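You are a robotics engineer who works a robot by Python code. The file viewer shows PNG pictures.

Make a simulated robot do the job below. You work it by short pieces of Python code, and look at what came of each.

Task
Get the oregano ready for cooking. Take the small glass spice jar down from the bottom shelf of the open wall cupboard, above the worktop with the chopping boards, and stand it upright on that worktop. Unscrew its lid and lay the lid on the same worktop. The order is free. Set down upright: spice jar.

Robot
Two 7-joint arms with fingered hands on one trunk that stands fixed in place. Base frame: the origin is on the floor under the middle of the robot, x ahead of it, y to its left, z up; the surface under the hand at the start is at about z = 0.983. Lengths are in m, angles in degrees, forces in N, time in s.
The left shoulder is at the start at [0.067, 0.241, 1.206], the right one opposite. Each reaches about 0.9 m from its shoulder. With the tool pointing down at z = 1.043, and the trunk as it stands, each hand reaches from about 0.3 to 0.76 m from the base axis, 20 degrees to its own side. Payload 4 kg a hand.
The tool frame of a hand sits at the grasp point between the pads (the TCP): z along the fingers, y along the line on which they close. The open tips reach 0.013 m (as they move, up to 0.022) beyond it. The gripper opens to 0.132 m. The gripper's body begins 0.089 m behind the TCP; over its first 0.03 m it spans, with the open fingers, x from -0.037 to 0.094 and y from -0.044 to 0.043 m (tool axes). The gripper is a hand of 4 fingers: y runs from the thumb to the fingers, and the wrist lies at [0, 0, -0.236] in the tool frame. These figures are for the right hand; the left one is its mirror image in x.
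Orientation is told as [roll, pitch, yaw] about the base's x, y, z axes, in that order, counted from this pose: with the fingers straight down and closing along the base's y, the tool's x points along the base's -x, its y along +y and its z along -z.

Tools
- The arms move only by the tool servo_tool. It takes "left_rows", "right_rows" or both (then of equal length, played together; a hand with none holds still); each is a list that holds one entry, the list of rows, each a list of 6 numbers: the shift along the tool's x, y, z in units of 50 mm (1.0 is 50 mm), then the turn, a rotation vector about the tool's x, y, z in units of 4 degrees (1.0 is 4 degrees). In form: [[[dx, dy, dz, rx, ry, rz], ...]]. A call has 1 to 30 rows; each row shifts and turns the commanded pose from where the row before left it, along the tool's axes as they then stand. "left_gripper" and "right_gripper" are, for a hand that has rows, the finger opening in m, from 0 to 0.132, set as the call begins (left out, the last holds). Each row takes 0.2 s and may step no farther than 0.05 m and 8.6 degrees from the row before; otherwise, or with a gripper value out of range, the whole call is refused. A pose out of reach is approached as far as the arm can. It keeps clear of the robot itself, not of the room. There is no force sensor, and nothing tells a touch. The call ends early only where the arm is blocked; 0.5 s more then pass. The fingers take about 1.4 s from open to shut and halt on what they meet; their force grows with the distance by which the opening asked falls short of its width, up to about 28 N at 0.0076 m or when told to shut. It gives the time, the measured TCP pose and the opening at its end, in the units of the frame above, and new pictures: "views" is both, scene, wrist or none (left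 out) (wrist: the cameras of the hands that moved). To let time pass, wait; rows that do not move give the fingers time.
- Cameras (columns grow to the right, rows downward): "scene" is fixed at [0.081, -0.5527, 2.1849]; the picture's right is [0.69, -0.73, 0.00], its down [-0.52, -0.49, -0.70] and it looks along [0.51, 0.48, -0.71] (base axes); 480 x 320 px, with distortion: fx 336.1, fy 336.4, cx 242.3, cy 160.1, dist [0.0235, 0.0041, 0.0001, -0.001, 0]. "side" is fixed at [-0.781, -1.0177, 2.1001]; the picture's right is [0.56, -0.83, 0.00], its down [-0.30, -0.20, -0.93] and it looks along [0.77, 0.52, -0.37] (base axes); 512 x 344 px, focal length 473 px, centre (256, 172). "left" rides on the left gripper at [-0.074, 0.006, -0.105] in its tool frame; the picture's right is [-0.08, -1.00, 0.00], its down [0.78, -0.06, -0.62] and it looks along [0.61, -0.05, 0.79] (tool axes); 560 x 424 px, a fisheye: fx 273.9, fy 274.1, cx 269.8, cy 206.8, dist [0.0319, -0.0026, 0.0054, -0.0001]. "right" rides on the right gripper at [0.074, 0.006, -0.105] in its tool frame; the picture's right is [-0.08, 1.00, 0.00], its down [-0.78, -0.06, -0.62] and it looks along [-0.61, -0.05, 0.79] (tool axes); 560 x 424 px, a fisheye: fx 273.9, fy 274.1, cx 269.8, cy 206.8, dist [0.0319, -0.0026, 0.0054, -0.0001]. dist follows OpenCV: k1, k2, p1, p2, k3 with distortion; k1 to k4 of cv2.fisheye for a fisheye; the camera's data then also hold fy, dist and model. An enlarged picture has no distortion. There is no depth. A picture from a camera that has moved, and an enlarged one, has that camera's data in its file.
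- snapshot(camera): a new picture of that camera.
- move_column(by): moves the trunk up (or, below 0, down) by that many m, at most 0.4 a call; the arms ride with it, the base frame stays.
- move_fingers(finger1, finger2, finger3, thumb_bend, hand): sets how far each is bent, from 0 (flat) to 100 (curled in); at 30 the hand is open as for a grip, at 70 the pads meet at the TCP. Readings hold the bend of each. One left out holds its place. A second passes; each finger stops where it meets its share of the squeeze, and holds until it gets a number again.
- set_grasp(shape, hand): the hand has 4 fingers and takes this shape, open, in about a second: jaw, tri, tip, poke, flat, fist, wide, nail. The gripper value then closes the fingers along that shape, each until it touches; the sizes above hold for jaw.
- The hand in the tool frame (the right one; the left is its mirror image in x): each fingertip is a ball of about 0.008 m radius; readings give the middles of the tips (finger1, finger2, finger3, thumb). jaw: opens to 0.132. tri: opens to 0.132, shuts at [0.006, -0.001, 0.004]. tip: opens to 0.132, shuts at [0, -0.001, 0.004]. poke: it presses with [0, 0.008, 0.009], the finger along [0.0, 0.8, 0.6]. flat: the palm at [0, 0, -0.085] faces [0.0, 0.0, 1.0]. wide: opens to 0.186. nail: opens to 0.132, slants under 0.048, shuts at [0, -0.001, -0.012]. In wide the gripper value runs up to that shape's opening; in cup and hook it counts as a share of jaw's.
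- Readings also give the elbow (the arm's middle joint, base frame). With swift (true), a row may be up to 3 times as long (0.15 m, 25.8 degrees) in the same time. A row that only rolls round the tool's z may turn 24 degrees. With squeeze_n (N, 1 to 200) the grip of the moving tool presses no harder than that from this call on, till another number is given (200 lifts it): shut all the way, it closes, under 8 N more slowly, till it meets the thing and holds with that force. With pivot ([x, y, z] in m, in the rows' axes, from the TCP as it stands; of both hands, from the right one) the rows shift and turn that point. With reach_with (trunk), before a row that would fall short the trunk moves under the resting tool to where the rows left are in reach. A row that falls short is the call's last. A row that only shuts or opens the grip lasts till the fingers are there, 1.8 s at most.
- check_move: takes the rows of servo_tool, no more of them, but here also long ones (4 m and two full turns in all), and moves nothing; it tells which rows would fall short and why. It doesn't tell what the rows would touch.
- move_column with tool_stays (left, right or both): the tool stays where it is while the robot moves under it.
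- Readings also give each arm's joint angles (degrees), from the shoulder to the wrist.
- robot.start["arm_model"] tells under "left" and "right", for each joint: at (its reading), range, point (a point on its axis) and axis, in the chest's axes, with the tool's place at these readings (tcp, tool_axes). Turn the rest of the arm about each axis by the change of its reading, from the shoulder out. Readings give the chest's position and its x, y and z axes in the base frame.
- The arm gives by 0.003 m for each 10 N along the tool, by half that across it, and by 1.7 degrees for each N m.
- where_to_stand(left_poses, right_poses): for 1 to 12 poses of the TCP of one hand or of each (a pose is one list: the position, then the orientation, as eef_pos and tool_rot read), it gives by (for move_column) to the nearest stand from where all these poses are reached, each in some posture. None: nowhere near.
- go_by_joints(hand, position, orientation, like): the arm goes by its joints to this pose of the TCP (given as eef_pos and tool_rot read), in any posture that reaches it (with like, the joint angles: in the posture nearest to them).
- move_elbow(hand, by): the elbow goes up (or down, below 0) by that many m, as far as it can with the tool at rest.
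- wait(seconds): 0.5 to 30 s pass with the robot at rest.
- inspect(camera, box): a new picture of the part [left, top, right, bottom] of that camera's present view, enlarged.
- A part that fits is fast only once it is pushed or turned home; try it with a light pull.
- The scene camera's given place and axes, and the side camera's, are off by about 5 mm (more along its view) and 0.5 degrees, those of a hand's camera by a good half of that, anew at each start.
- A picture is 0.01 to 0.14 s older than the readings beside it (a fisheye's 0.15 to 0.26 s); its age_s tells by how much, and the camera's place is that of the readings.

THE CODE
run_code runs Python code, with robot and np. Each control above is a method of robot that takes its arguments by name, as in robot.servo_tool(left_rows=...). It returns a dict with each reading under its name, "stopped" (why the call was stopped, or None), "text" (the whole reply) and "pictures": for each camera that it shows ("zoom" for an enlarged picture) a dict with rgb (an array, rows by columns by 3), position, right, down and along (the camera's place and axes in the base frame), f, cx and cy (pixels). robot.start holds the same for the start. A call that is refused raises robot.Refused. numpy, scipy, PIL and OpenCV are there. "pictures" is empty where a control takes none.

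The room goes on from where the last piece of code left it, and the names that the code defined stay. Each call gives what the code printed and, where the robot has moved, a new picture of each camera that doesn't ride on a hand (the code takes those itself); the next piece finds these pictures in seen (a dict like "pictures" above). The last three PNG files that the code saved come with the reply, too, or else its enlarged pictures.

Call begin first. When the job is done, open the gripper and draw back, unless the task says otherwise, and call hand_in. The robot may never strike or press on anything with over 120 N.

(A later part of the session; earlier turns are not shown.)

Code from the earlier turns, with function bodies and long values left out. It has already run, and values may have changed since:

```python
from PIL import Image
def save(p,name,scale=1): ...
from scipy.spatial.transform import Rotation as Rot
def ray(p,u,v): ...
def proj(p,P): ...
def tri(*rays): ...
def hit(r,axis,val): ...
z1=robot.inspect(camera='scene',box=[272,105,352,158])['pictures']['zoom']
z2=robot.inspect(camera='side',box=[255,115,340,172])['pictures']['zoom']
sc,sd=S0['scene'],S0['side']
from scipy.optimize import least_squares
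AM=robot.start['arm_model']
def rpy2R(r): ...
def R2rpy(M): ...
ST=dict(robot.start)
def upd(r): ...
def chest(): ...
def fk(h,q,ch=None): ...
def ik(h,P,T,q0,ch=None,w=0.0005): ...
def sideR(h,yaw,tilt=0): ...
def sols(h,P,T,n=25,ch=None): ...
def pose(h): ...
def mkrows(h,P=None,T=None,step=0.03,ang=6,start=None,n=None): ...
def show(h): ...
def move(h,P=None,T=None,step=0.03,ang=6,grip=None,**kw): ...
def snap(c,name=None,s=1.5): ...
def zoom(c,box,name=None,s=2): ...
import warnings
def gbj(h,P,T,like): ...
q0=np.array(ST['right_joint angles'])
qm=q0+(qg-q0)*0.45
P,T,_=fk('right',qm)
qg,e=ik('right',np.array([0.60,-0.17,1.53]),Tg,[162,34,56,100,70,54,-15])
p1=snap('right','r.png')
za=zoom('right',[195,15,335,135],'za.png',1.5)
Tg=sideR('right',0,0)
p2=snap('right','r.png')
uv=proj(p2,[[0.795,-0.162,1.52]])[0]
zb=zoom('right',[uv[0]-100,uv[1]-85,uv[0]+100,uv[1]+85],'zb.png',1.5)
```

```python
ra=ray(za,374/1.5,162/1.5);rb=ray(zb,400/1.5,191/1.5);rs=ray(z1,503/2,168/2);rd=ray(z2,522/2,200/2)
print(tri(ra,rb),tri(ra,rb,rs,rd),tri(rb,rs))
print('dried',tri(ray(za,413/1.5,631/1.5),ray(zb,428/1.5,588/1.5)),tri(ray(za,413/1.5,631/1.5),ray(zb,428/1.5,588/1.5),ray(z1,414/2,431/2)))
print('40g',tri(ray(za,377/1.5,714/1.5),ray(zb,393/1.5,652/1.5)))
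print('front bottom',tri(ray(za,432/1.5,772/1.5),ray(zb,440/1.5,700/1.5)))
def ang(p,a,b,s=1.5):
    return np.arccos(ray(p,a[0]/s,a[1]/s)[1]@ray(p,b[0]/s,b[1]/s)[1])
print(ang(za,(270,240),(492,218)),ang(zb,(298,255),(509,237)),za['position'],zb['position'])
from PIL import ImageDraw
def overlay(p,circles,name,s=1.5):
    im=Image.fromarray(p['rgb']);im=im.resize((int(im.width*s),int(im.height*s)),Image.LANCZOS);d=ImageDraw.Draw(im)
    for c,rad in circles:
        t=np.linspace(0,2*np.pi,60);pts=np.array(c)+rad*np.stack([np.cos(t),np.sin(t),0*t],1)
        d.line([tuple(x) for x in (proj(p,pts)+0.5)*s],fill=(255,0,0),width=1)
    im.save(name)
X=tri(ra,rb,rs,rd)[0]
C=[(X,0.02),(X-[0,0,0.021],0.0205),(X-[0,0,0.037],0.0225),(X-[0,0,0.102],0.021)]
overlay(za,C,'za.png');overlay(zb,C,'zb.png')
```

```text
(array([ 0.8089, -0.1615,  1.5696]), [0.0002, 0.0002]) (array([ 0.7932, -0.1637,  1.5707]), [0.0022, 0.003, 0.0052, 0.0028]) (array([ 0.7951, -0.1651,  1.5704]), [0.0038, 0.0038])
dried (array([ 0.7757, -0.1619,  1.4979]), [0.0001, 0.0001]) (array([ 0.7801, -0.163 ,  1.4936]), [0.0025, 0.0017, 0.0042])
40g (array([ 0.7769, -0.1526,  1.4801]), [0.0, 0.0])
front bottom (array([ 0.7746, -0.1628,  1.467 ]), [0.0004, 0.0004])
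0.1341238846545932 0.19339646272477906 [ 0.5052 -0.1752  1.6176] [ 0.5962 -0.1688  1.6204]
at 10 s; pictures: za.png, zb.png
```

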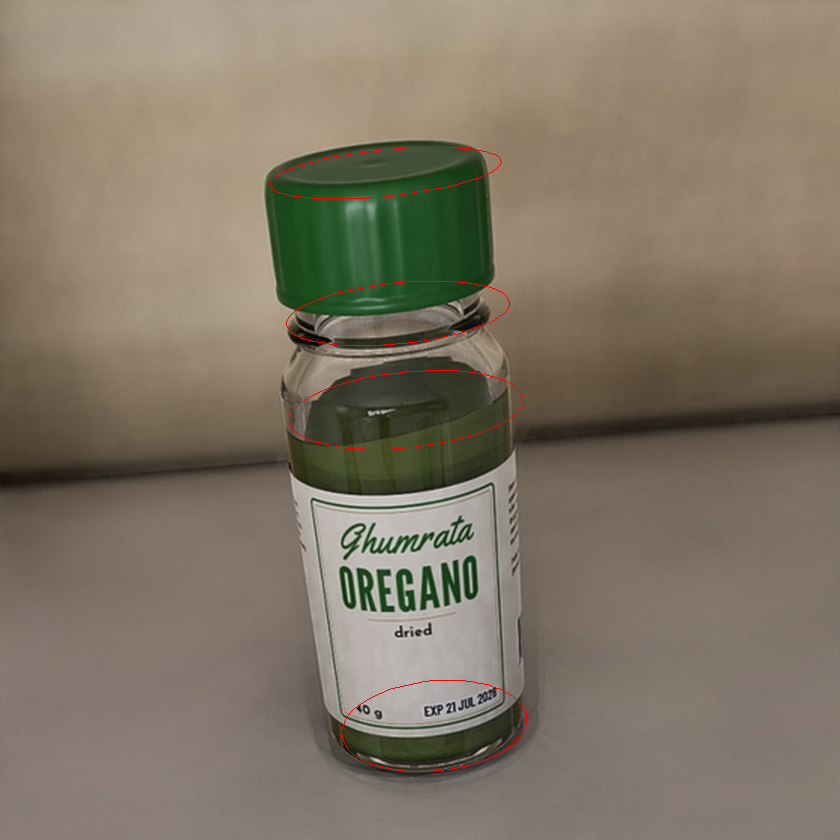

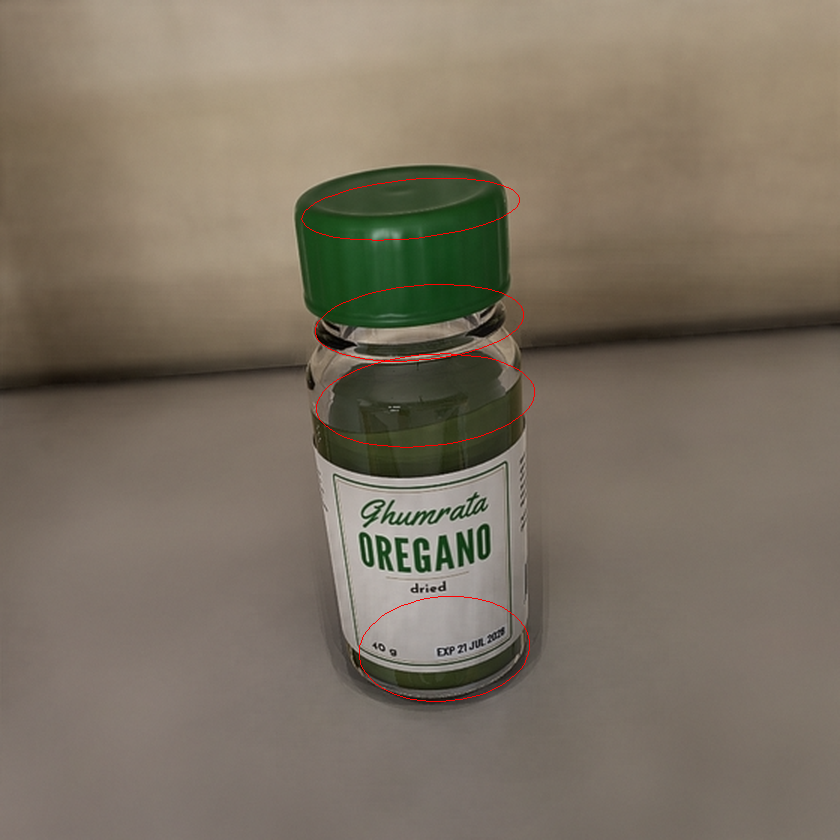

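```python
a=zoom('side',[220,115,325,195],'a.png',2)
b=zoom('scene',[215,110,345,210],'b.png',2)
P,T=pose('right')
for nm,p in(('a.png',a),('b.png',b)):
    im=Image.open(nm);d=ImageDraw.Draw(im)
    for zz in(-0.09,-0.138,-0.18,-0.236):
        t=np.linspace(0,2*np.pi,40);pts=P+(T@np.stack([0.04*np.cos(t),0.04*np.sin(t),0*t+zz])).T
        d.line([tuple(x) for x in (proj(p,pts)+0.5)*2],fill=(255,0,0),width=1)
    im.save(nm)
```

```text
at 10 s; pictures: a.png, b.png
```

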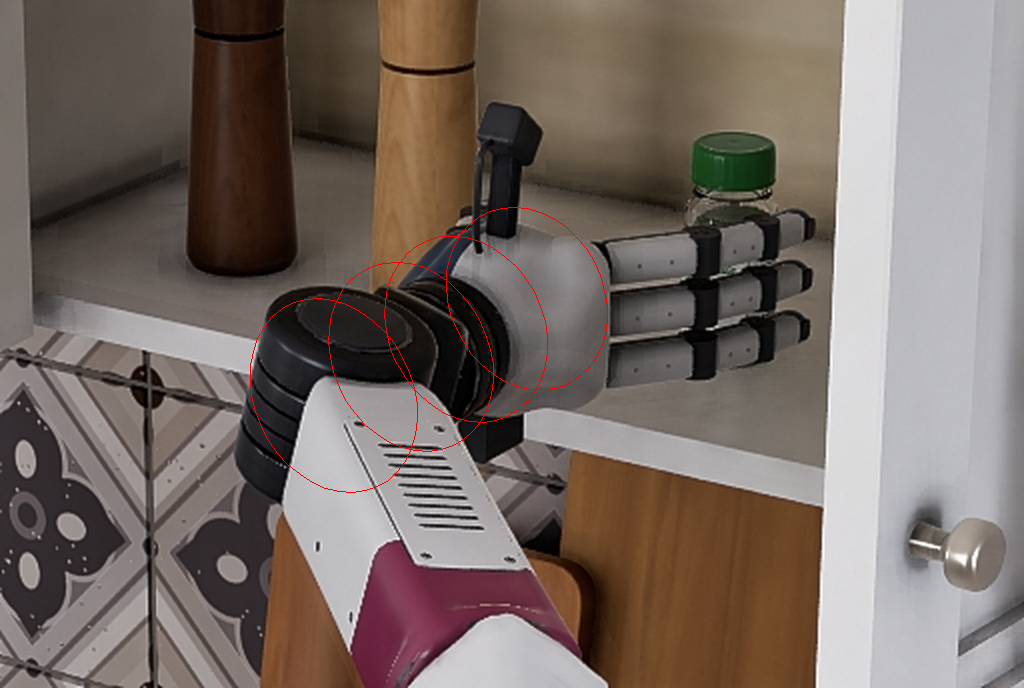

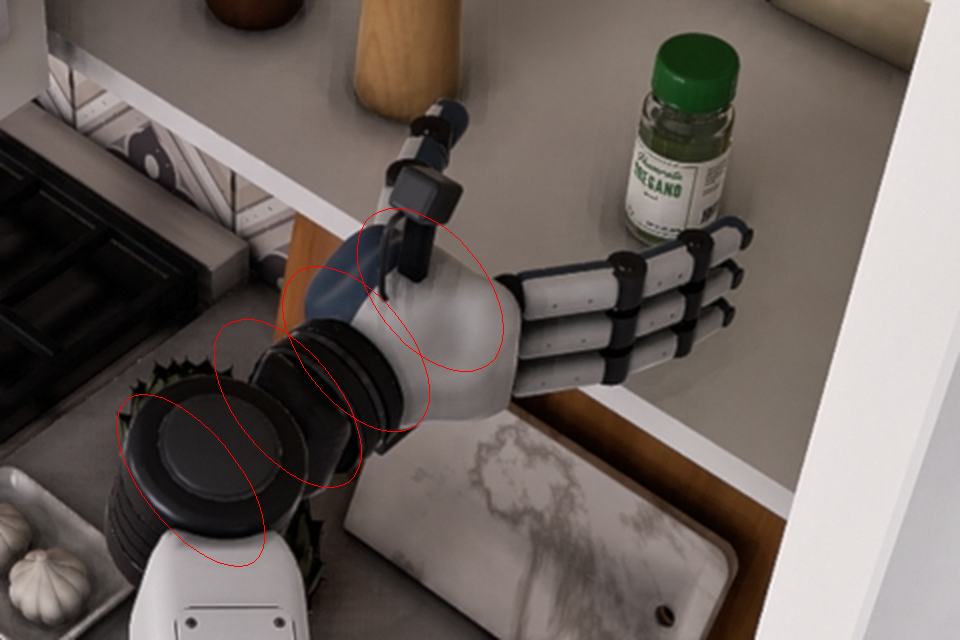

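```python
P,T=pose('right')
X,e=tri(ray(a,497/2,445/2),ray(b,392/2,440/2));print('box',T.T@(X-P),e)
for g in(0.08,0.06,0.044):
    r=upd(robot.servo_tool(right_rows=[[[0]*6]],left_rows=[[[0]*6]],right_gripper=g,left_gripper=g))
    print(g,r['right_opening'],r['right_fingertips'],r['right_bend'])
snap('right','r.png')
b=zoom('scene',[235,110,345,190],'b.png',2)
r=upd(robot.set_grasp(shape='tri',hand='left'))
for g in(0.06,0.04):
    r=upd(robot.servo_tool(left_rows=[[[0]*6]],left_gripper=g))
    print(g,r['left_opening'],r['left_fingertips'],r['left_bend'])
snap('left','l.png');
```

```text
box [-0.0518  0.0142 -0.1289] [0.0022, 0.0022]
0.08 0.0797 [[0.022, 0.0469, 0.0043], [0.0, 0.0481, 0.005], [-0.023, 0.0475, 0.0052], [0.0001, -0.0492, 0.0044]] [46.0, 46.0, 46.0, 46.0]
0.06 0.0576 [[0.0228, 0.037, 0.0048], [0.0004, 0.0368, 0.005], [-0.0232, 0.037, 0.0051], [-0.0003, -0.0377, 0.0044]] [52.0, 53.0, 53.0, 53.0]
0.044 0.0433 [[0.0232, 0.0297, 0.0054], [-0.0004, 0.0286, 0.0046], [-0.0233, 0.0288, 0.005], [-0.0001, -0.0324, 0.004]] [57.0, 57.0, 57.0, 57.0]
0.06 0.0569 [[-0.0221, 0.0363, 0.0048], [0.0001, 0.0355, 0.005], [0.0227, 0.1031, -0.0117], [-0.0004, -0.0387, 0.0037]] [53.0, 53.0, 1.0, 52.0]
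0.04 0.0385 [[-0.0234, 0.0284, 0.0064], [0.0002, 0.0282, 0.0059], [0.0231, 0.1009, -0.0104], [-0.0002, -0.0293, 0.0037]] [58.0, 58.0, 3.0, 58.0]
at 20 s; pictures: scene, side, r.png, b.png, l.png
```

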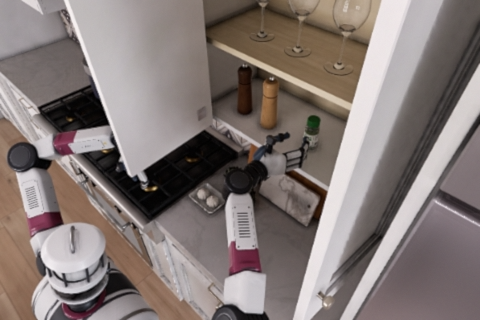

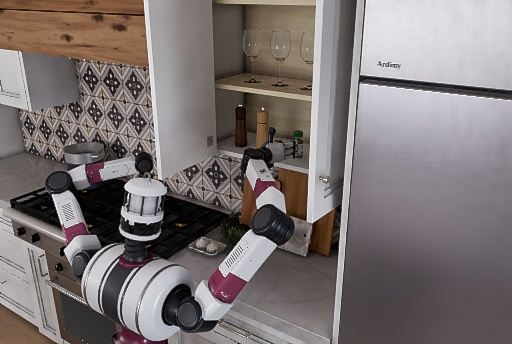

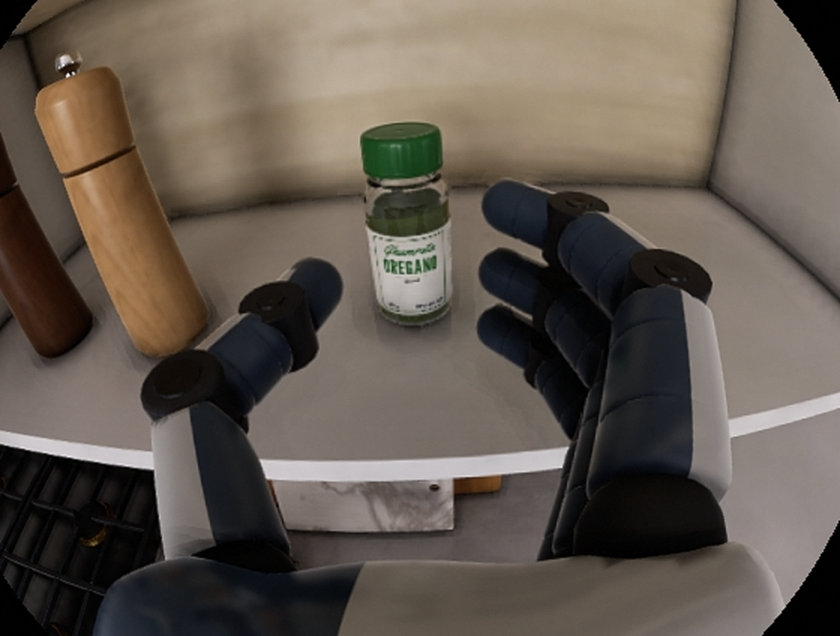

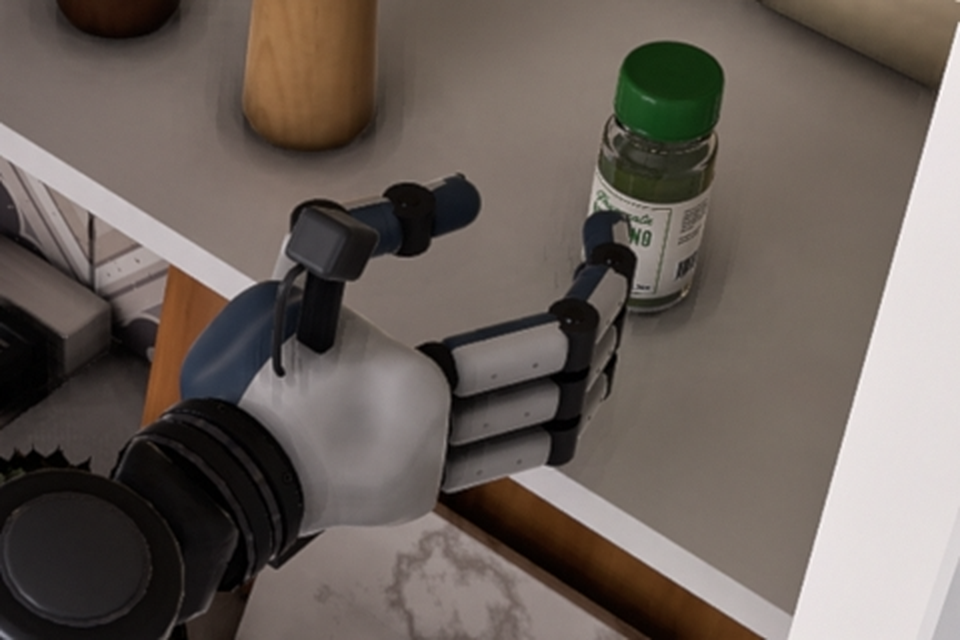

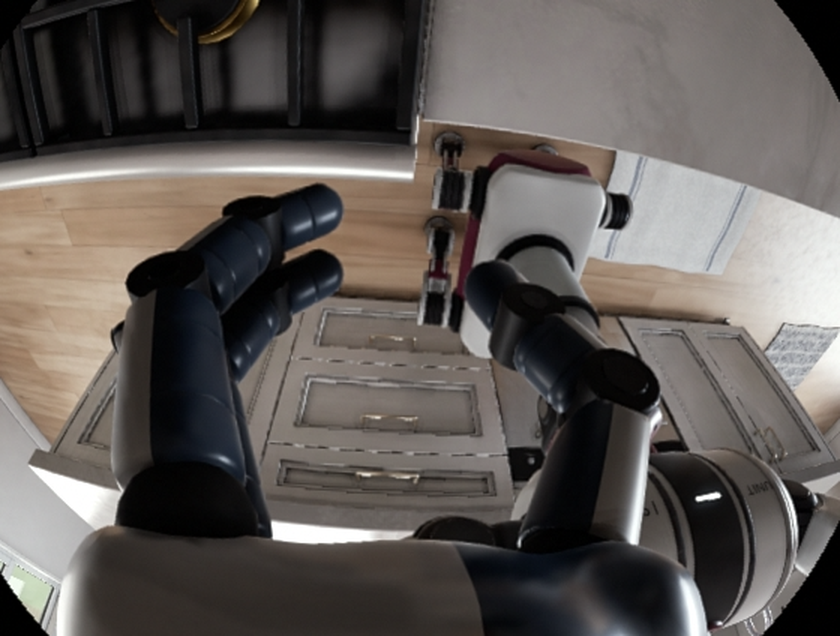

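```python
upd(robot.set_grasp(shape='jaw',hand='left'))
Tg=sideR('right',0,13)
r=upd(robot.servo_tool(right_rows=[[[0]*6]],right_gripper=0.10))
r=move('right',[0.76,-0.1625,1.522],Tg,step=0.015,ang=4)
robot.wait(seconds=0.5)
p3=snap('right','r.png')
uv=proj(p3,[[0.795,-0.162,1.52]])[0];print(uv)
zc=zoom('right',[uv[0]-130,uv[1]-125,uv[0]+130,uv[1]+115],'zc.png',1.5)
X=np.array([0.797,-0.162,1.572])
C=[(X,0.019),(X-[0,0,0.019],0.0203),(X-[0,0,0.034],0.022),(X-[0,0,0.105],0.020)]
overlay(zc,C,'zc.png')
```

```text
right pos [0.7606, -0.1608, 1.5228] rot [0.5, 77.2, -179.2] open 0.0996 q [143.8, 20.2, 66.7, 62.3, 79.0, 50.1, -38.7] elbow [0.2898, -0.3323, 1.4528] chest [0.0473, 0.0004, 1.2066] stopped None
[266.9987 149.6424]
at 24 s; pictures: scene, side, r.png, zc.png
```

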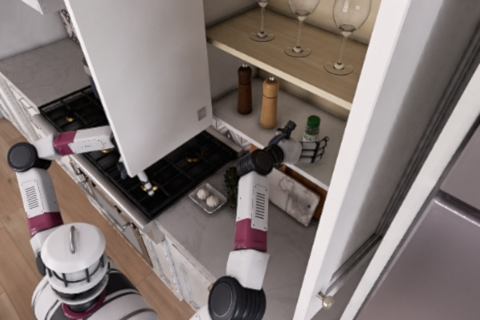

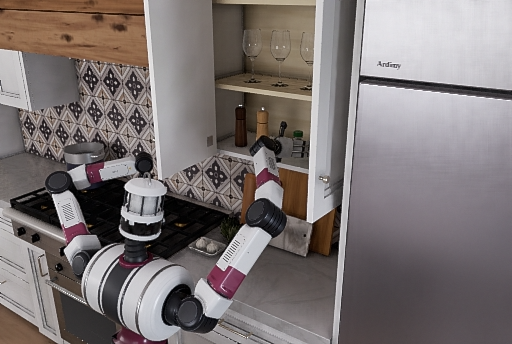

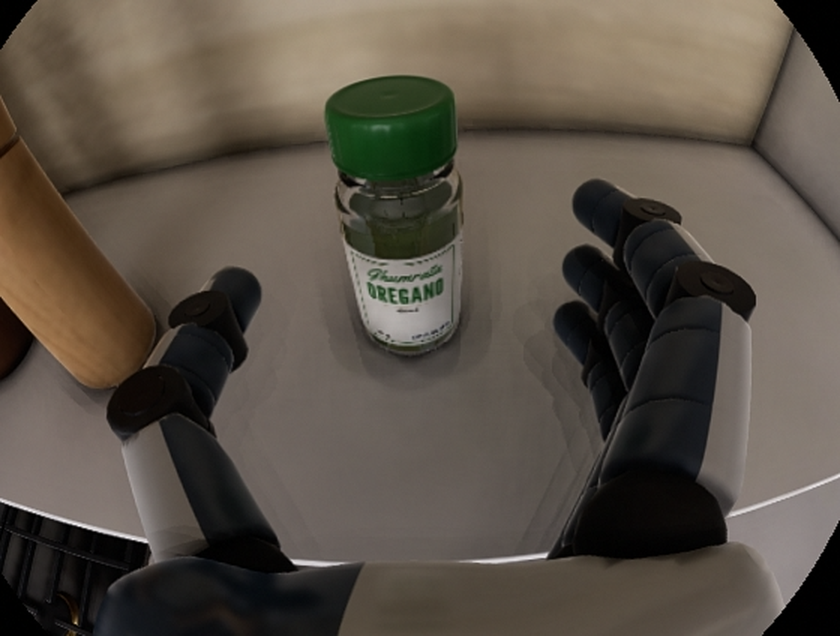

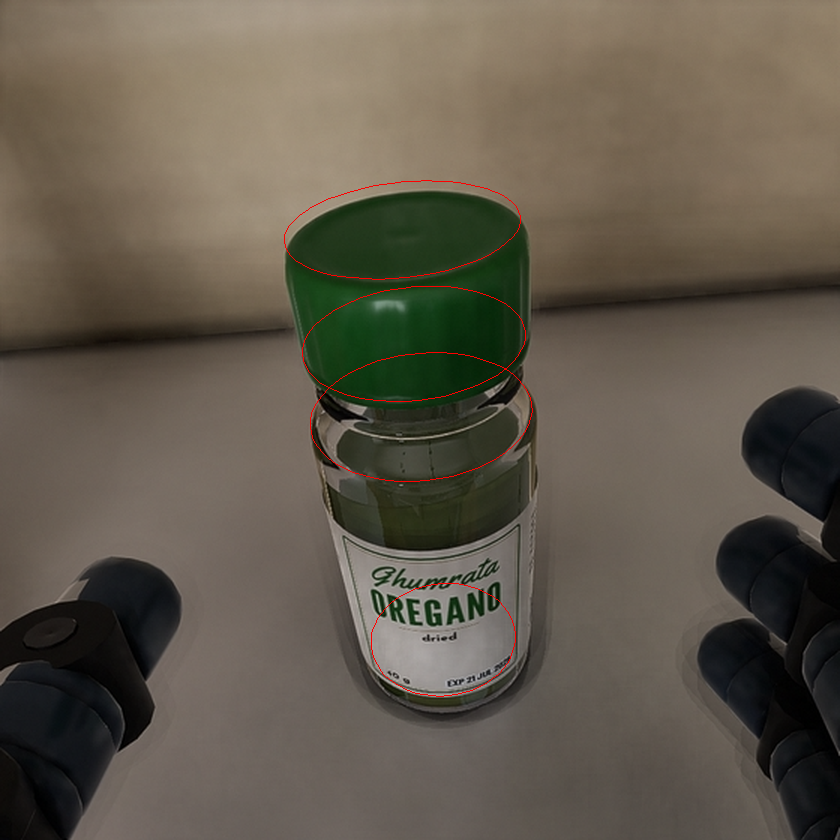

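```python
s=1.5
print('top',tri(ra,rb,ray(zc,404/s,235/s)))
print('dried',tri(ray(za,413/s,631/s),ray(zb,428/s,588/s),ray(zc,439/s,637/s)))
print('40g',tri(ray(za,377/s,714/s),ray(zb,393/s,652/s),ray(zc,405/s,680/s)))
print('front bottom',tri(ray(za,432/s,772/s),ray(zb,440/s,700/s),ray(zc,447/s,714/s)))
P,T=pose('right')
tips=np.array(ST['right_fingertips']);print(tips)
print((proj(zc,P+tips@T.T)+0.5)*s)
print((proj(p3,P+tips@T.T)+0.5)*s)
print(ang(zc,(288,275),(530,255)),zc['position'])
```

```text
top (array([ 0.7912, -0.1623,  1.5729]), [0.0006, 0.0009, 0.0005])
dried (array([ 0.7689, -0.1624,  1.5015]), [0.0005, 0.0009, 0.0006])
40g (array([ 0.7709, -0.1533,  1.4837]), [0.0005, 0.0009, 0.0006])
front bottom (array([ 0.7694, -0.163 ,  1.4705]), [0.0007, 0.0008, 0.0003])
[[ 0.0229  0.0582  0.0062]
 [ 0.0003  0.0575  0.0051]
 [-0.0226  0.0582  0.0059]
 [ 0.0002 -0.0604  0.0024]]
[[759.1954 441.247 ]
 [731.9588 561.2655]
 [713.5347 654.0463]
 [102.77   610.0856]]
[[581.155  204.8018]
 [570.5571 268.8049]
 [561.6647 320.4841]
 [222.5517 296.0881]]
0.30370789573966134 [ 0.6742 -0.1691  1.6171]
at 24 s; pictures: none, as the robot has not moved
```

```python
r=move('right',[0.788,-0.160,1.511],Tg,step=0.008,ang=4)
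r=move('right',[0.788,-0.160,1.511],Tg,step=0.008,ang=4,grip=0.062)
robot.wait(seconds=0.5)
p4=snap('right','r.png')
b=zoom('scene',[265,100,355,165],'b.png',2)
a=zoom('side',[240,115,325,175],'a.png',2)
```

```text
right pos [0.7859, -0.1624, 1.5117] rot [0.6, 77.2, -179.6] open 0.0996 q [140.5, 17.5, 66.5, 56.5, 79.0, 48.0, -40.4] elbow [0.3052, -0.3145, 1.4417] chest [0.0473, 0.0005, 1.2066] stopped None
right pos [0.7898, -0.1599, 1.5094] rot [-1.0, 76.9, 178.9] open 0.0788 q [140.0, 16.7, 66.7, 55.3, 79.6, 48.2, -40.8] elbow [0.3071, -0.3112, 1.4403] chest [0.0474, 0.0005, 1.2066] stopped None
at 26 s; pictures: scene, side, r.png, b.png, a.png
```

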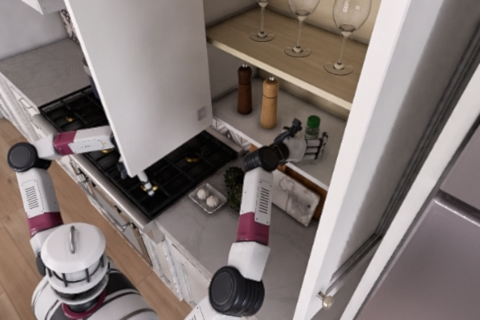

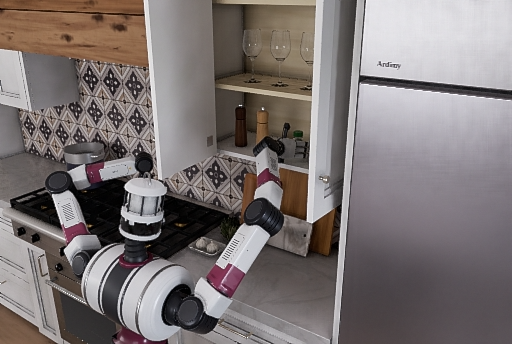

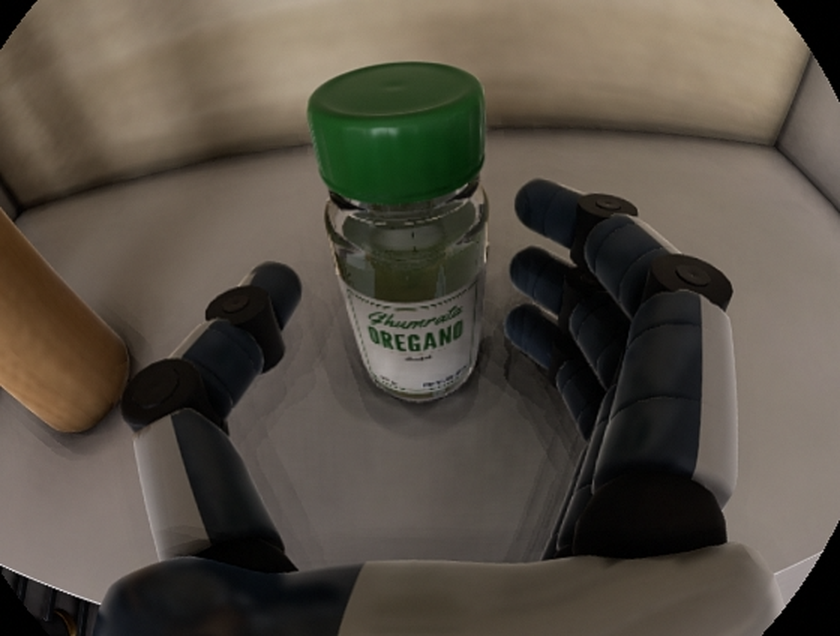

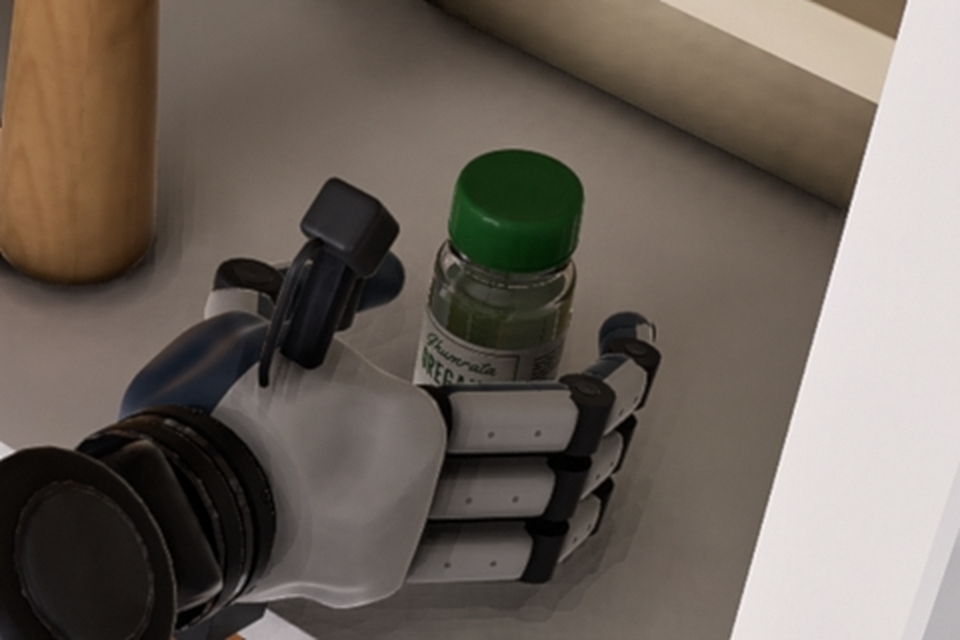

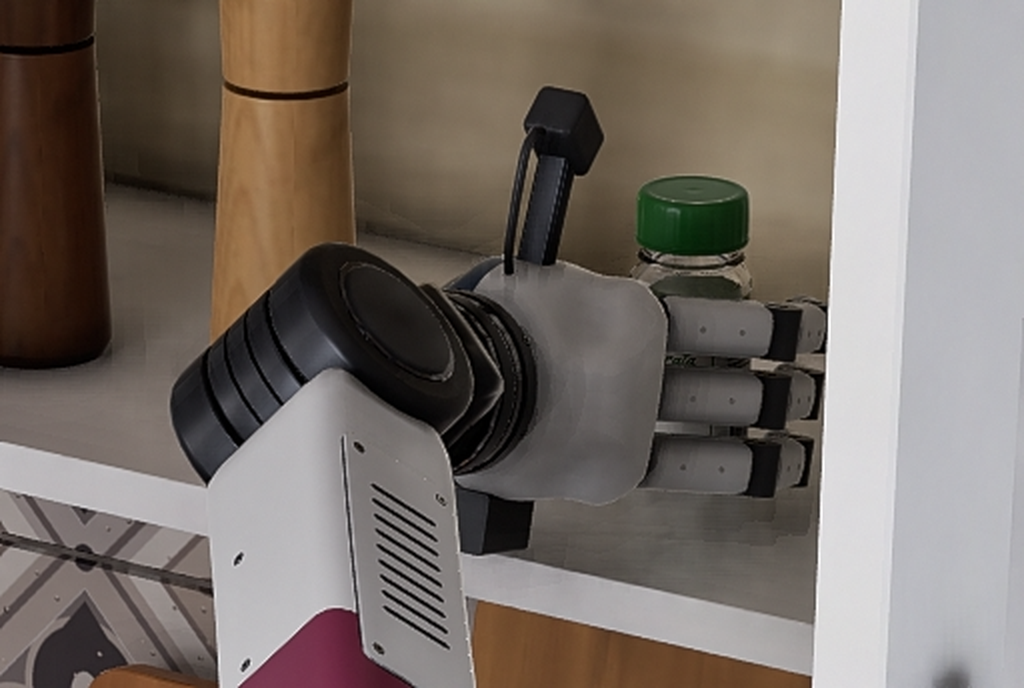

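```python
def settle(t=0.6):
    return upd(robot.wait(seconds=t))
settle();show('right')
p4=snap('right')
P,T=pose('right');tips=np.array(ST['right_fingertips']);print(P+tips@T.T)
zd=zoom('right',[160,30,400,280],'zd.png',1.5)
X=np.array([0.7912,-0.1623,1.573])
C=[(X,0.019),(X-[0,0,0.019],0.0203),(X-[0,0,0.062],0.022),(X-[0,0,0.103],0.020)]+[(t,0.008) for t in P+tips@T.T]
overlay(zd,C,'zd.png')
```

```text
right pos [0.7897, -0.16, 1.5097] rot [-0.9, 76.9, 179.0] open 0.0618 q [140.1, 16.7, 66.7, 55.3, 79.6, 48.2, -40.8] elbow [0.3071, -0.3112, 1.4403] chest [0.0475, 0.0006, 1.2066] stopped None
[[ 0.7989 -0.1993  1.5308]
 [ 0.7948 -0.1993  1.5084]
 [ 0.7899 -0.199   1.4863]
 [ 0.7936 -0.1191  1.5087]]
at 27 s; pictures: scene, side, zd.png
```

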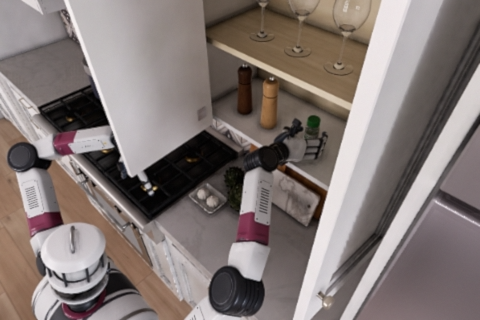

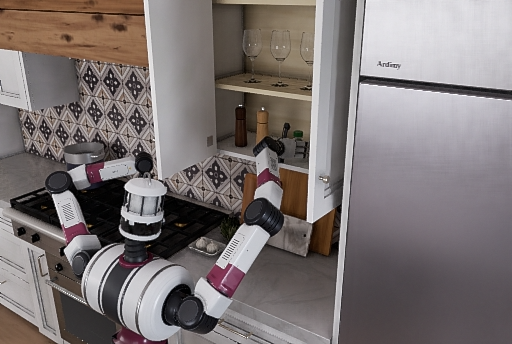

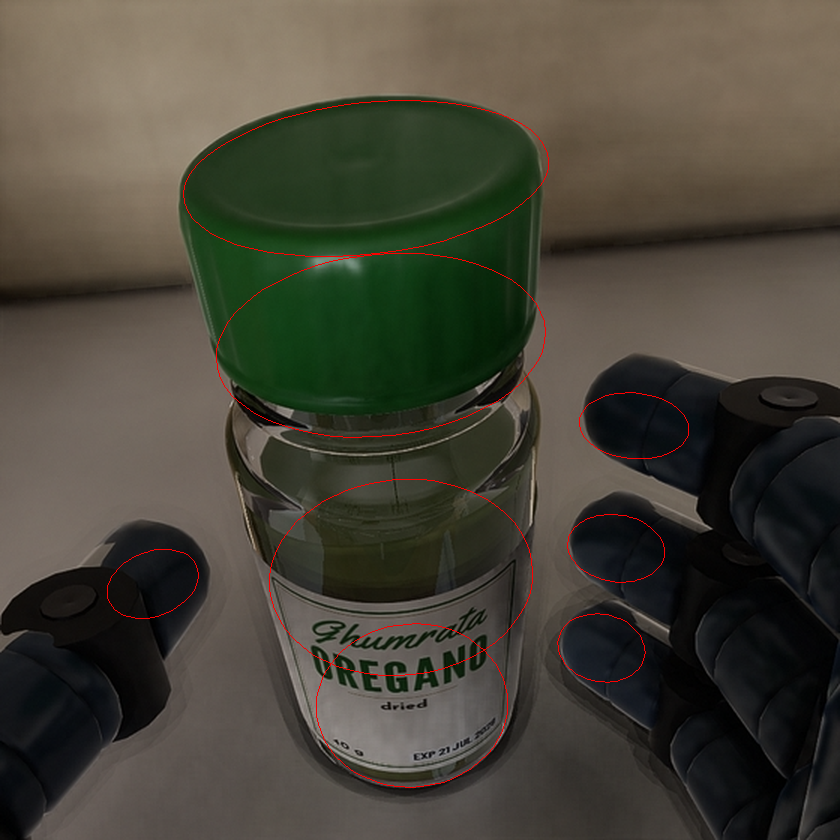

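```python
r=move('right',pose('right')[0]+[0,-0.002,0]);settle()
r=upd(robot.servo_tool(right_rows=[[[0]*6]],right_gripper=0.0,squeeze_n=6));settle(1.0)
print(ST['right_opening'],ST['right_fingertips']);show('right')
snap('right','r0.png')
r=upd(robot.servo_tool(right_rows=[[[0]*6]],right_gripper=0.0,squeeze_n=18));settle(1.0)
print(ST['right_opening'],ST['right_fingertips']);show('right')
ze=zoom('right',[160,30,400,280],'zd.png',1.5)
b=zoom('scene',[265,100,355,165],'b.png',2)
```

```text
right pos [0.791, -0.1616, 1.5094] rot [-1.0, 76.9, 178.9] open 0.0619 q [140.0, 16.8, 66.9, 54.9, 79.8, 48.1, -41.4] elbow [0.3117, -0.3137, 1.4385] chest [0.0474, 0.0006, 1.2066] stopped None
0.0374 [[0.0232, 0.025, 0.0048], [0.0, 0.026, 0.0054], [-0.0232, 0.0277, 0.005], [-0.0006, -0.0293, 0.004]]
right pos [0.7913, -0.1616, 1.5092] rot [-0.9, 76.9, 179.0] open 0.0374 q [140.0, 16.8, 66.9, 54.9, 79.8, 48.1, -41.4] elbow [0.3095, -0.3151, 1.4404] chest [0.0475, 0.0007, 1.2066] stopped None
0.0368 [[0.0229, 0.0239, 0.0043], [0.0, 0.026, 0.0054], [-0.0232, 0.0256, 0.0051], [-0.0002, -0.0281, 0.0033]]
right pos [0.7912, -0.1615, 1.5092] rot [-1.0, 76.9, 178.9] open 0.0368 q [140.0, 16.8, 66.9, 54.8, 79.8, 48.1, -41.4] elbow [0.3095, -0.3151, 1.4404] chest [0.0475, 0.0007, 1.2066] stopped None
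at 33 s; pictures: scene, side, r0.png, zd.png, b.png
```

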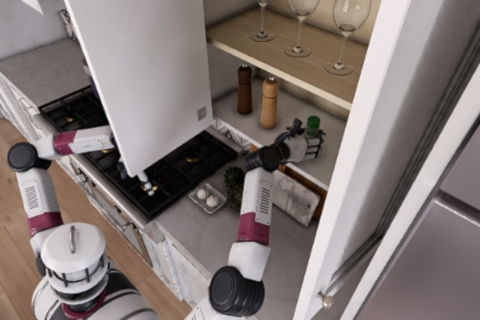

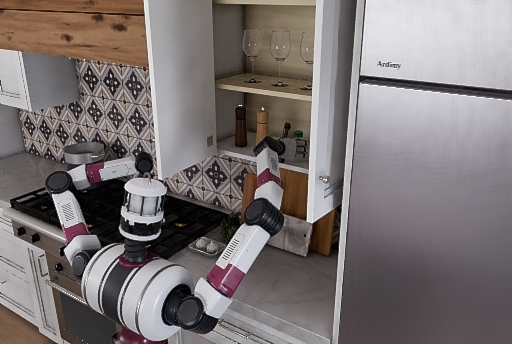

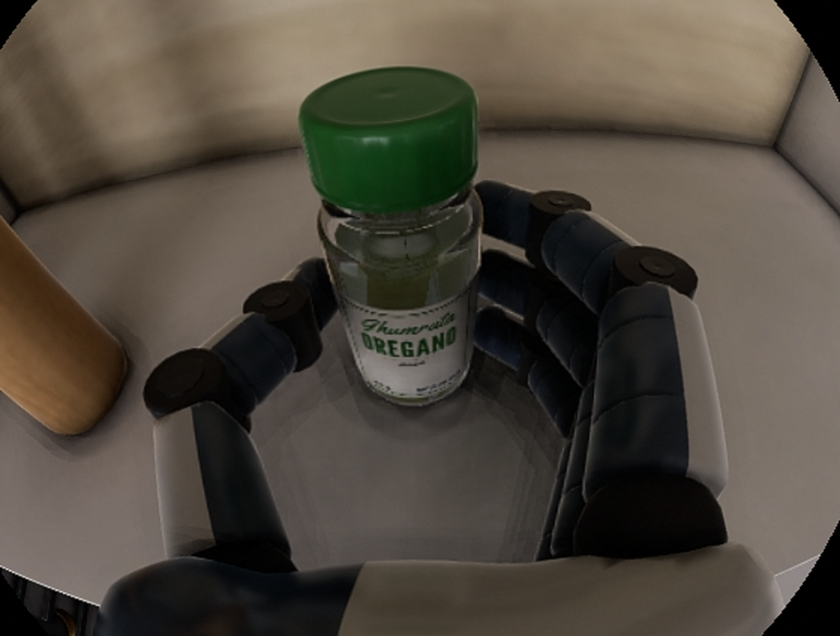

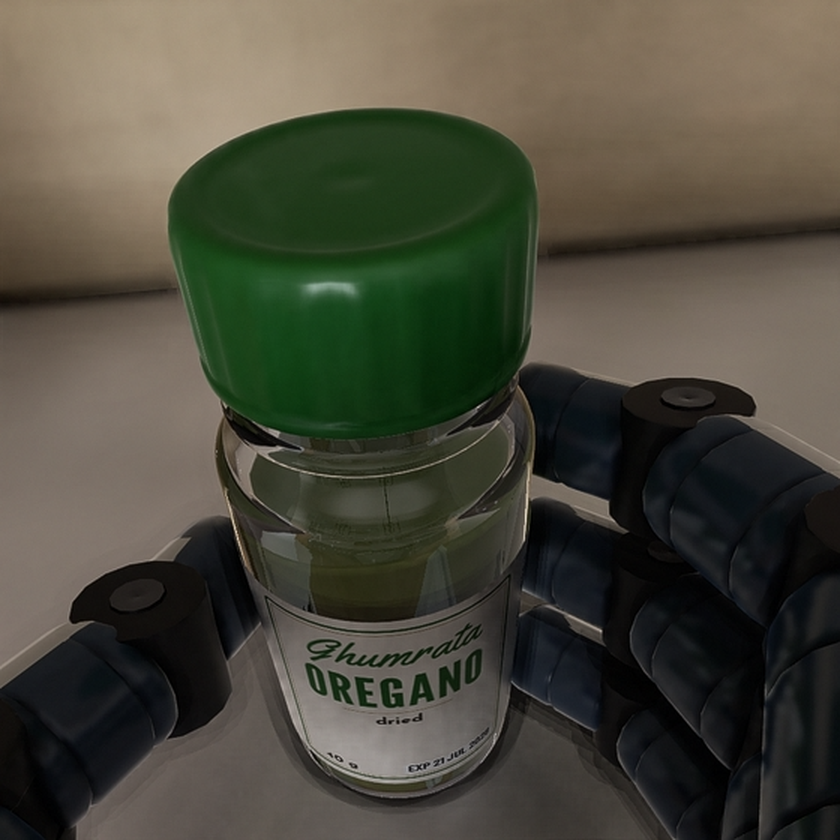

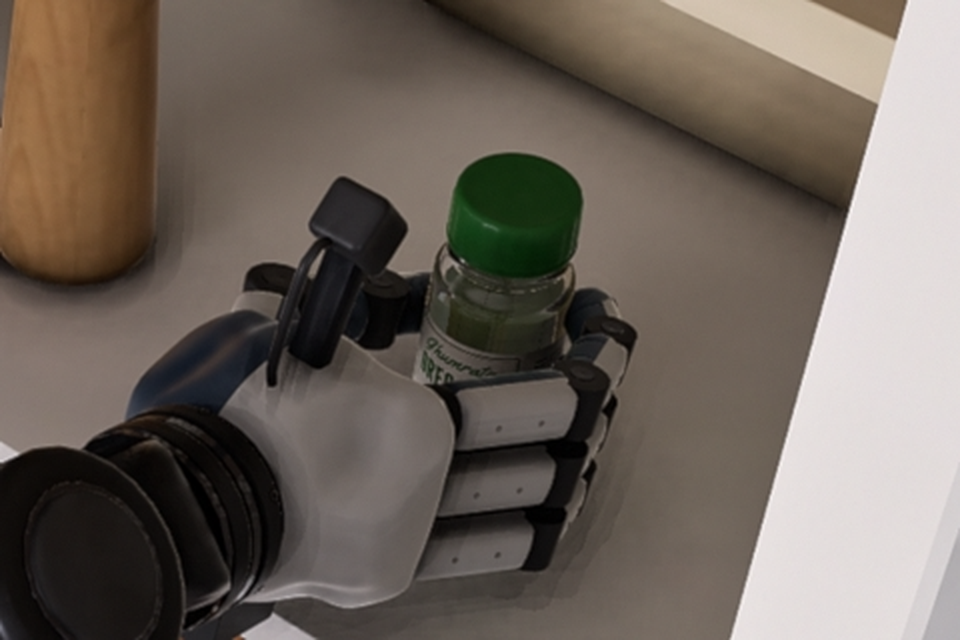

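```python
Pg,Tgr=pose('right')
r=move('right',Pg+[0,0,0.02],step=0.005);settle()
zf=zoom('right',[160,30,400,280],'zd.png',1.5)
r=move('right',[0.60,-0.14,1.53],step=0.02);settle();show('right')
print(ST['right_opening'])
snap('right','r.png')
print('fridge panel',hit(ray(sd,836/2.5,850/2.5),1,-0.505),hit(ray(sd,890/2.5,100/2.5),1,-0.505),hit(ray(sd,850/2.5,850/2.5),1,-0.53))
print('fridge corner',tri(ray(sc,1312/3,592/3),ray(sd,901/2.5,207/2.5)))
q=np.array(ST['right_joint angles'])
for P,yaw in [([0.58,-0.12,1.45],5),([0.57,-0.10,1.35],8),([0.56,-0.08,1.25],12),([0.55,-0.06,1.15],16),([0.55,-0.05,1.025],20)]:
    q,e=ik('right',np.array(P),sideR('right',yaw,13),q);print(P,q.round(),round(e,4),fk('right',q)[2][[3,5]].round(2).tolist())
```

```text
right pos [0.7904, -0.1627, 1.5308] rot [-1.0, 76.9, 178.9] open 0.0368 q [139.9, 14.7, 68.6, 49.2, 82.8, 49.3, -46.6] elbow [0.3097, -0.3009, 1.4416] chest [0.0476, 0.0006, 1.2066] stopped None
right pos [0.5989, -0.1412, 1.5315] rot [-0.9, 77.0, 178.9] open 0.0368 q [156.6, 31.6, 74.1, 94.3, 75.1, 68.3, -22.4] elbow [0.2139, -0.3948, 1.475] chest [0.0479, 0.0005, 1.2066] stopped None
right pos [0.5979, -0.1405, 1.5304] rot [-0.9, 76.9, 179.0] open 0.0368 q [156.7, 31.7, 74.1, 94.4, 75.1, 68.3, -22.4] elbow [0.2147, -0.3994, 1.4749] chest [0.0475, 0.0006, 1.2067] stopped None
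0.0368
fridge panel [ 0.4782 -0.505   0.9405] [ 0.4699 -0.505   1.9637] [ 0.4671 -0.53    0.9607]
fridge corner (array([ 0.4306, -0.5456,  1.8592]), [0.003, 0.003])
[0.58, -0.12, 1.45] [154.  37.  73. 111.  67.  66. -11.] 0.0 [[0.22, -0.43, 1.45], [0.35, -0.14, 1.5]]
[0.57, -0.1, 1.35] [147.  39.  71. 126.  53.  68.   3.] 0.0 [[0.25, -0.43, 1.43], [0.34, -0.13, 1.4]]
[0.56, -0.08, 1.25] [136.  38.  67. 136.  35.  71.  15.] 0.0 [[0.29, -0.43, 1.39], [0.33, -0.13, 1.3]]
[0.55, -0.06, 1.15] [122.  35.  61. 140.  15.  77.  23.] 0.0 [[0.34, -0.41, 1.33], [0.33, -0.12, 1.2]]
[0.55, -0.05, 1.025] [105.  31.  51. 134.  -9.  79.  29.] 0.0 [[0.37, -0.4, 1.25], [0.33, -0.13, 1.08]]
at 38 s; pictures: scene, side, zd.png, r.png
```

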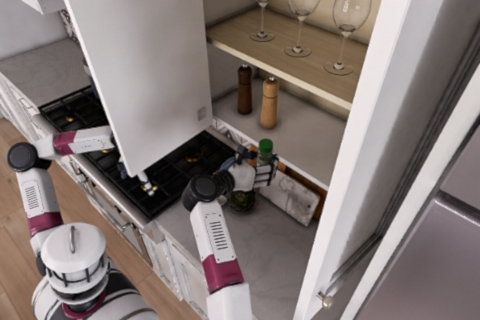

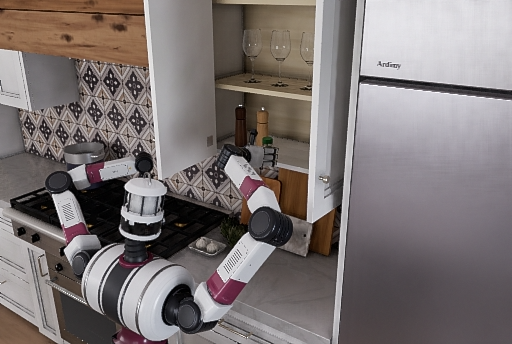

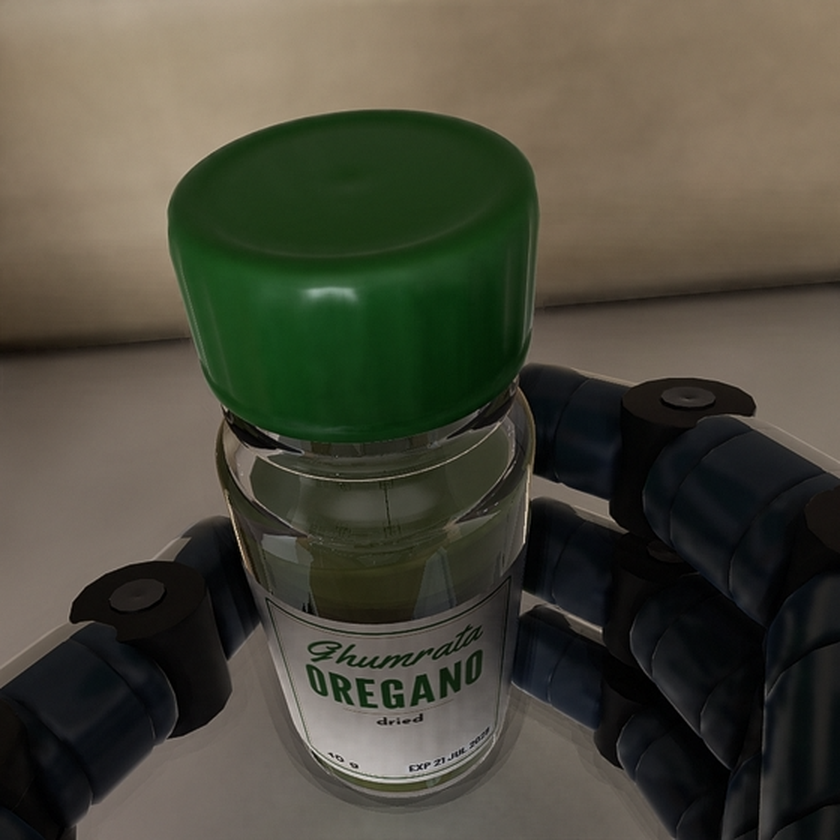

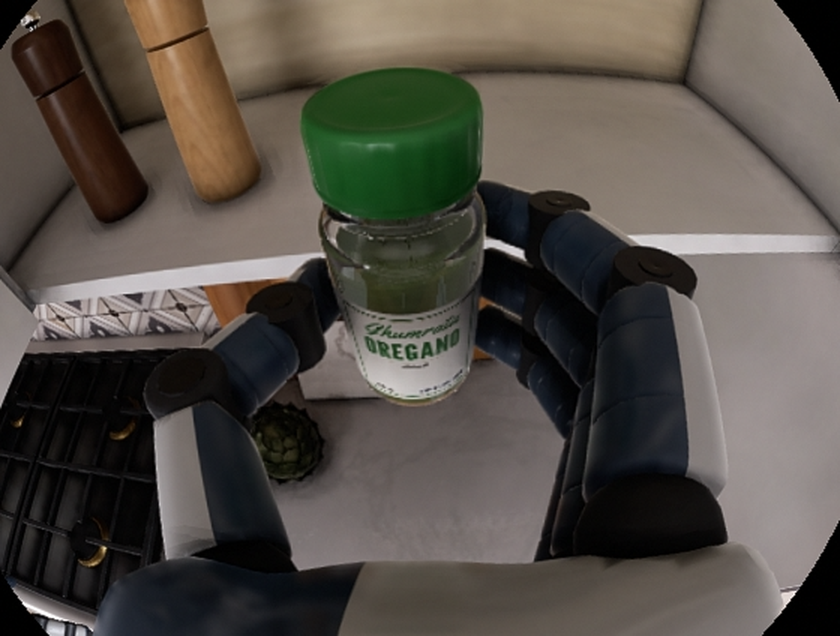

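```python
def doorclr(E):
    c=np.array([max(E[0],0.344),np.clip(E[1],-0.49,-0.443),max(E[2],1.449)]);return np.linalg.norm(E-c)
def ikE(h,P,T,q0,ez):
    rg=np.array(AM[h]['range'])
    def f(q):
        p,t,pts=fk(h,q)
        return np.r_[(p-P)*10,Rot.from_matrix(t@T.T).as_rotvec(),(pts[3][2]-ez)*1]
    s=least_squares(f,np.clip(q0,rg[:,0]+1,rg[:,1]-1),bounds=(rg[:,0],rg[:,1]));return s.x,np.linalg.norm(s.fun[:6])
P,T=pose('right');q=np.array(ST['right_joint angles'])
for ez in(1.45,1.42,1.39,1.36,1.33,1.30):
    q,e=ikE('right',P,T,q,ez);E=fk('right',q)[2][3];print(ez,q.round(),round(e,4),E.round(3),round(doorclr(E),3))
print()
for P,yaw,ez in [([0.59,-0.10,1.45],10,1.33),([0.59,-0.08,1.35],15,1.30),([0.585,-0.06,1.25],20,1.26),([0.57,-0.05,1.15],25,1.22),([0.55,-0.04,1.025],30,1.16)]:
    q,e=ikE('right',np.array(P),sideR('right',yaw,13),q,ez);print(P,q.round(),round(e,4),fk('right',q)[2][[3,5]].round(2).tolist(),round(doorclr(fk('right',q)[2][3]),3))
print('left')
a=sols('left',[0.555,-0.04,1.085],rpy2R([0,0,0]),n=16)
```

```text
1.45 [148.  33.  87.  94.  69.  76. -25.] 0.0 [ 0.248 -0.403  1.45 ] 0.104
1.42 [137.  33. 101.  94.  62.  85. -29.] 0.0 [ 0.285 -0.4    1.42 ] 0.079
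1.39 [128.  30. 115.  94.  54.  93. -34.] 0.0 [ 0.319 -0.388  1.39 ] 0.085
1.36 [119.  25. 128.  94.  45. 100. -41.] 0.0 [ 0.349 -0.366  1.36 ] 0.118
1.33 [112.  19. 140.  94.  34. 106. -49.] 0.0 [ 0.375 -0.332  1.33 ] 0.163
1.3 [108.  14. 147.  95.  27. 110. -54.] 0.0026 [ 0.388 -0.307  1.313] 0.192

[0.59, -0.1, 1.45] [115.  33. 120. 109.  51.  89. -31.] 0.0 [[0.34, -0.41, 1.33], [0.36, -0.14, 1.5]] 0.125
[0.59, -0.08, 1.35] [112.  40. 108. 122.  46.  78. -20.] 0.0 [[0.33, -0.44, 1.3], [0.37, -0.14, 1.4]] 0.149
[0.585, -0.06, 1.25] [105.  43.  98. 130.  32.  71. -11.] 0.0 [[0.33, -0.45, 1.26], [0.37, -0.14, 1.3]] 0.189
[0.57, -0.05, 1.15] [ 98.  45.  86. 135.  14.  65.  -3.] 0.0 [[0.33, -0.46, 1.22], [0.36, -0.15, 1.2]] 0.229
[0.55, -0.04, 1.025] [ 86.  45.  72. 133. -13.  59.   8.] 0.0 [[0.33, -0.46, 1.16], [0.35, -0.16, 1.08]] 0.289
left
[  90.   -0.  118.   70. -105. -115.  156.] elbow [0.41 0.21 1.19] margin 0
[112.   4.  83.  70. 109.  91. -25.] elbow [0.4  0.24 1.31] margin 24
[113.   4.  81.  70. 111.  89. -25.] elbow [0.39 0.23 1.31] margin 26
[117.   3.  75.  70. 116.  86. -27.] elbow [0.39 0.23 1.33] margin 26
[121.   2.  68.  70. 123.  82. -29.] elbow [0.38 0.22 1.35] margin 25
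[130.  -3.  53.  70. -41. -73. 143.] elbow [0.35 0.2  1.39] margin 20
[136.  -9.  42.  70. 153.  68. -44.] elbow [0.33 0.17 1.41] margin 11
[136.  -9.  40.  70. -25. -68. 135.] elbow [0.33 0.17 1.41] margin 14
[142. -18.  26.  70.  -6. -65. 123.] elbow [0.3  0.12 1.43] margin 5
[144. -23.  19.  70.   5. -65. 117.] elbow [0.29 0.1  1.43] margin 0
[144. -23.  19.  70.   5. -65. 117.] elbow [0.29 0.1  1.43] margin 0
[144. -23.  19.  70.   5. -65. 117.] elbow [0.29 0.1  1.43] margin 0
[144. -23.  19.  70.   5. -65. 117.] elbow [0.29 0.1  1.43] margin 0
[144. -23.  19.  70.   5. -65. 117.] elbow [0.29 0.1  1.43] margin 0
at 38 s; pictures: none, as the robot has not moved
```

```python
def Rz(a): return Rot.from_euler('z',a,degrees=True).as_matrix()
for P,yaw in [([0.57,-0.13,1.50],22),([0.57,-0.13,1.43],25),([0.57,-0.13,1.37],25),([0.57,-0.13,1.31],25),([0.57,-0.12,1.25],25)]:
    r=move('right',P,Rz(yaw)@Tgr,step=0.02,ang=4)
    c=doorclr(np.array(ST['right_elbow']));print('   clr',round(c,3))
    if c<0.115 or r['stopped']:break
```

```text
right pos [0.5727, -0.1297, 1.4985] rot [0.6, 77.1, -157.8] open 0.0368 q [152.3, 45.6, 79.0, 104.5, 82.9, 52.4, -37.6] elbow [0.2103, -0.4645, 1.4262] chest [0.0476, 0.0002, 1.2066] stopped None
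   clr 0.136
right pos [0.568, -0.1287, 1.4294] rot [-1.0, 76.6, -155.9] open 0.0368 q [148.6, 51.6, 76.2, 115.4, 75.3, 47.0, -31.8] elbow [0.2087, -0.491, 1.3963] chest [0.0474, 0.0007, 1.2067] stopped None
   clr 0.145
right pos [0.5712, -0.131, 1.3704] rot [-1.7, 77.0, -156.6] open 0.0368 q [143.4, 55.2, 74.7, 123.6, 62.8, 45.9, -22.8] elbow [0.2173, -0.5077, 1.3678] chest [0.0477, -0.0013, 1.2057] stopped None
   clr 0.152
right pos [0.568, -0.131, 1.3099] rot [-1.8, 77.0, -156.7] open 0.0368 q [137.6, 57.7, 72.4, 130.5, 49.1, 46.1, -13.8] elbow [0.2247, -0.5167, 1.3403] chest [0.0478, -0.0013, 1.2057] stopped None
   clr 0.164
right pos [0.5711, -0.1199, 1.2495] rot [-0.5, 76.5, -155.9] open 0.0368 q [129.8, 56.4, 70.6, 134.6, 34.7, 49.2, -4.5] elbow [0.2489, -0.5123, 1.3237] chest [0.0476, -0.0013, 1.2057] stopped None
   clr 0.159
at 44 s; pictures: scene, side
```

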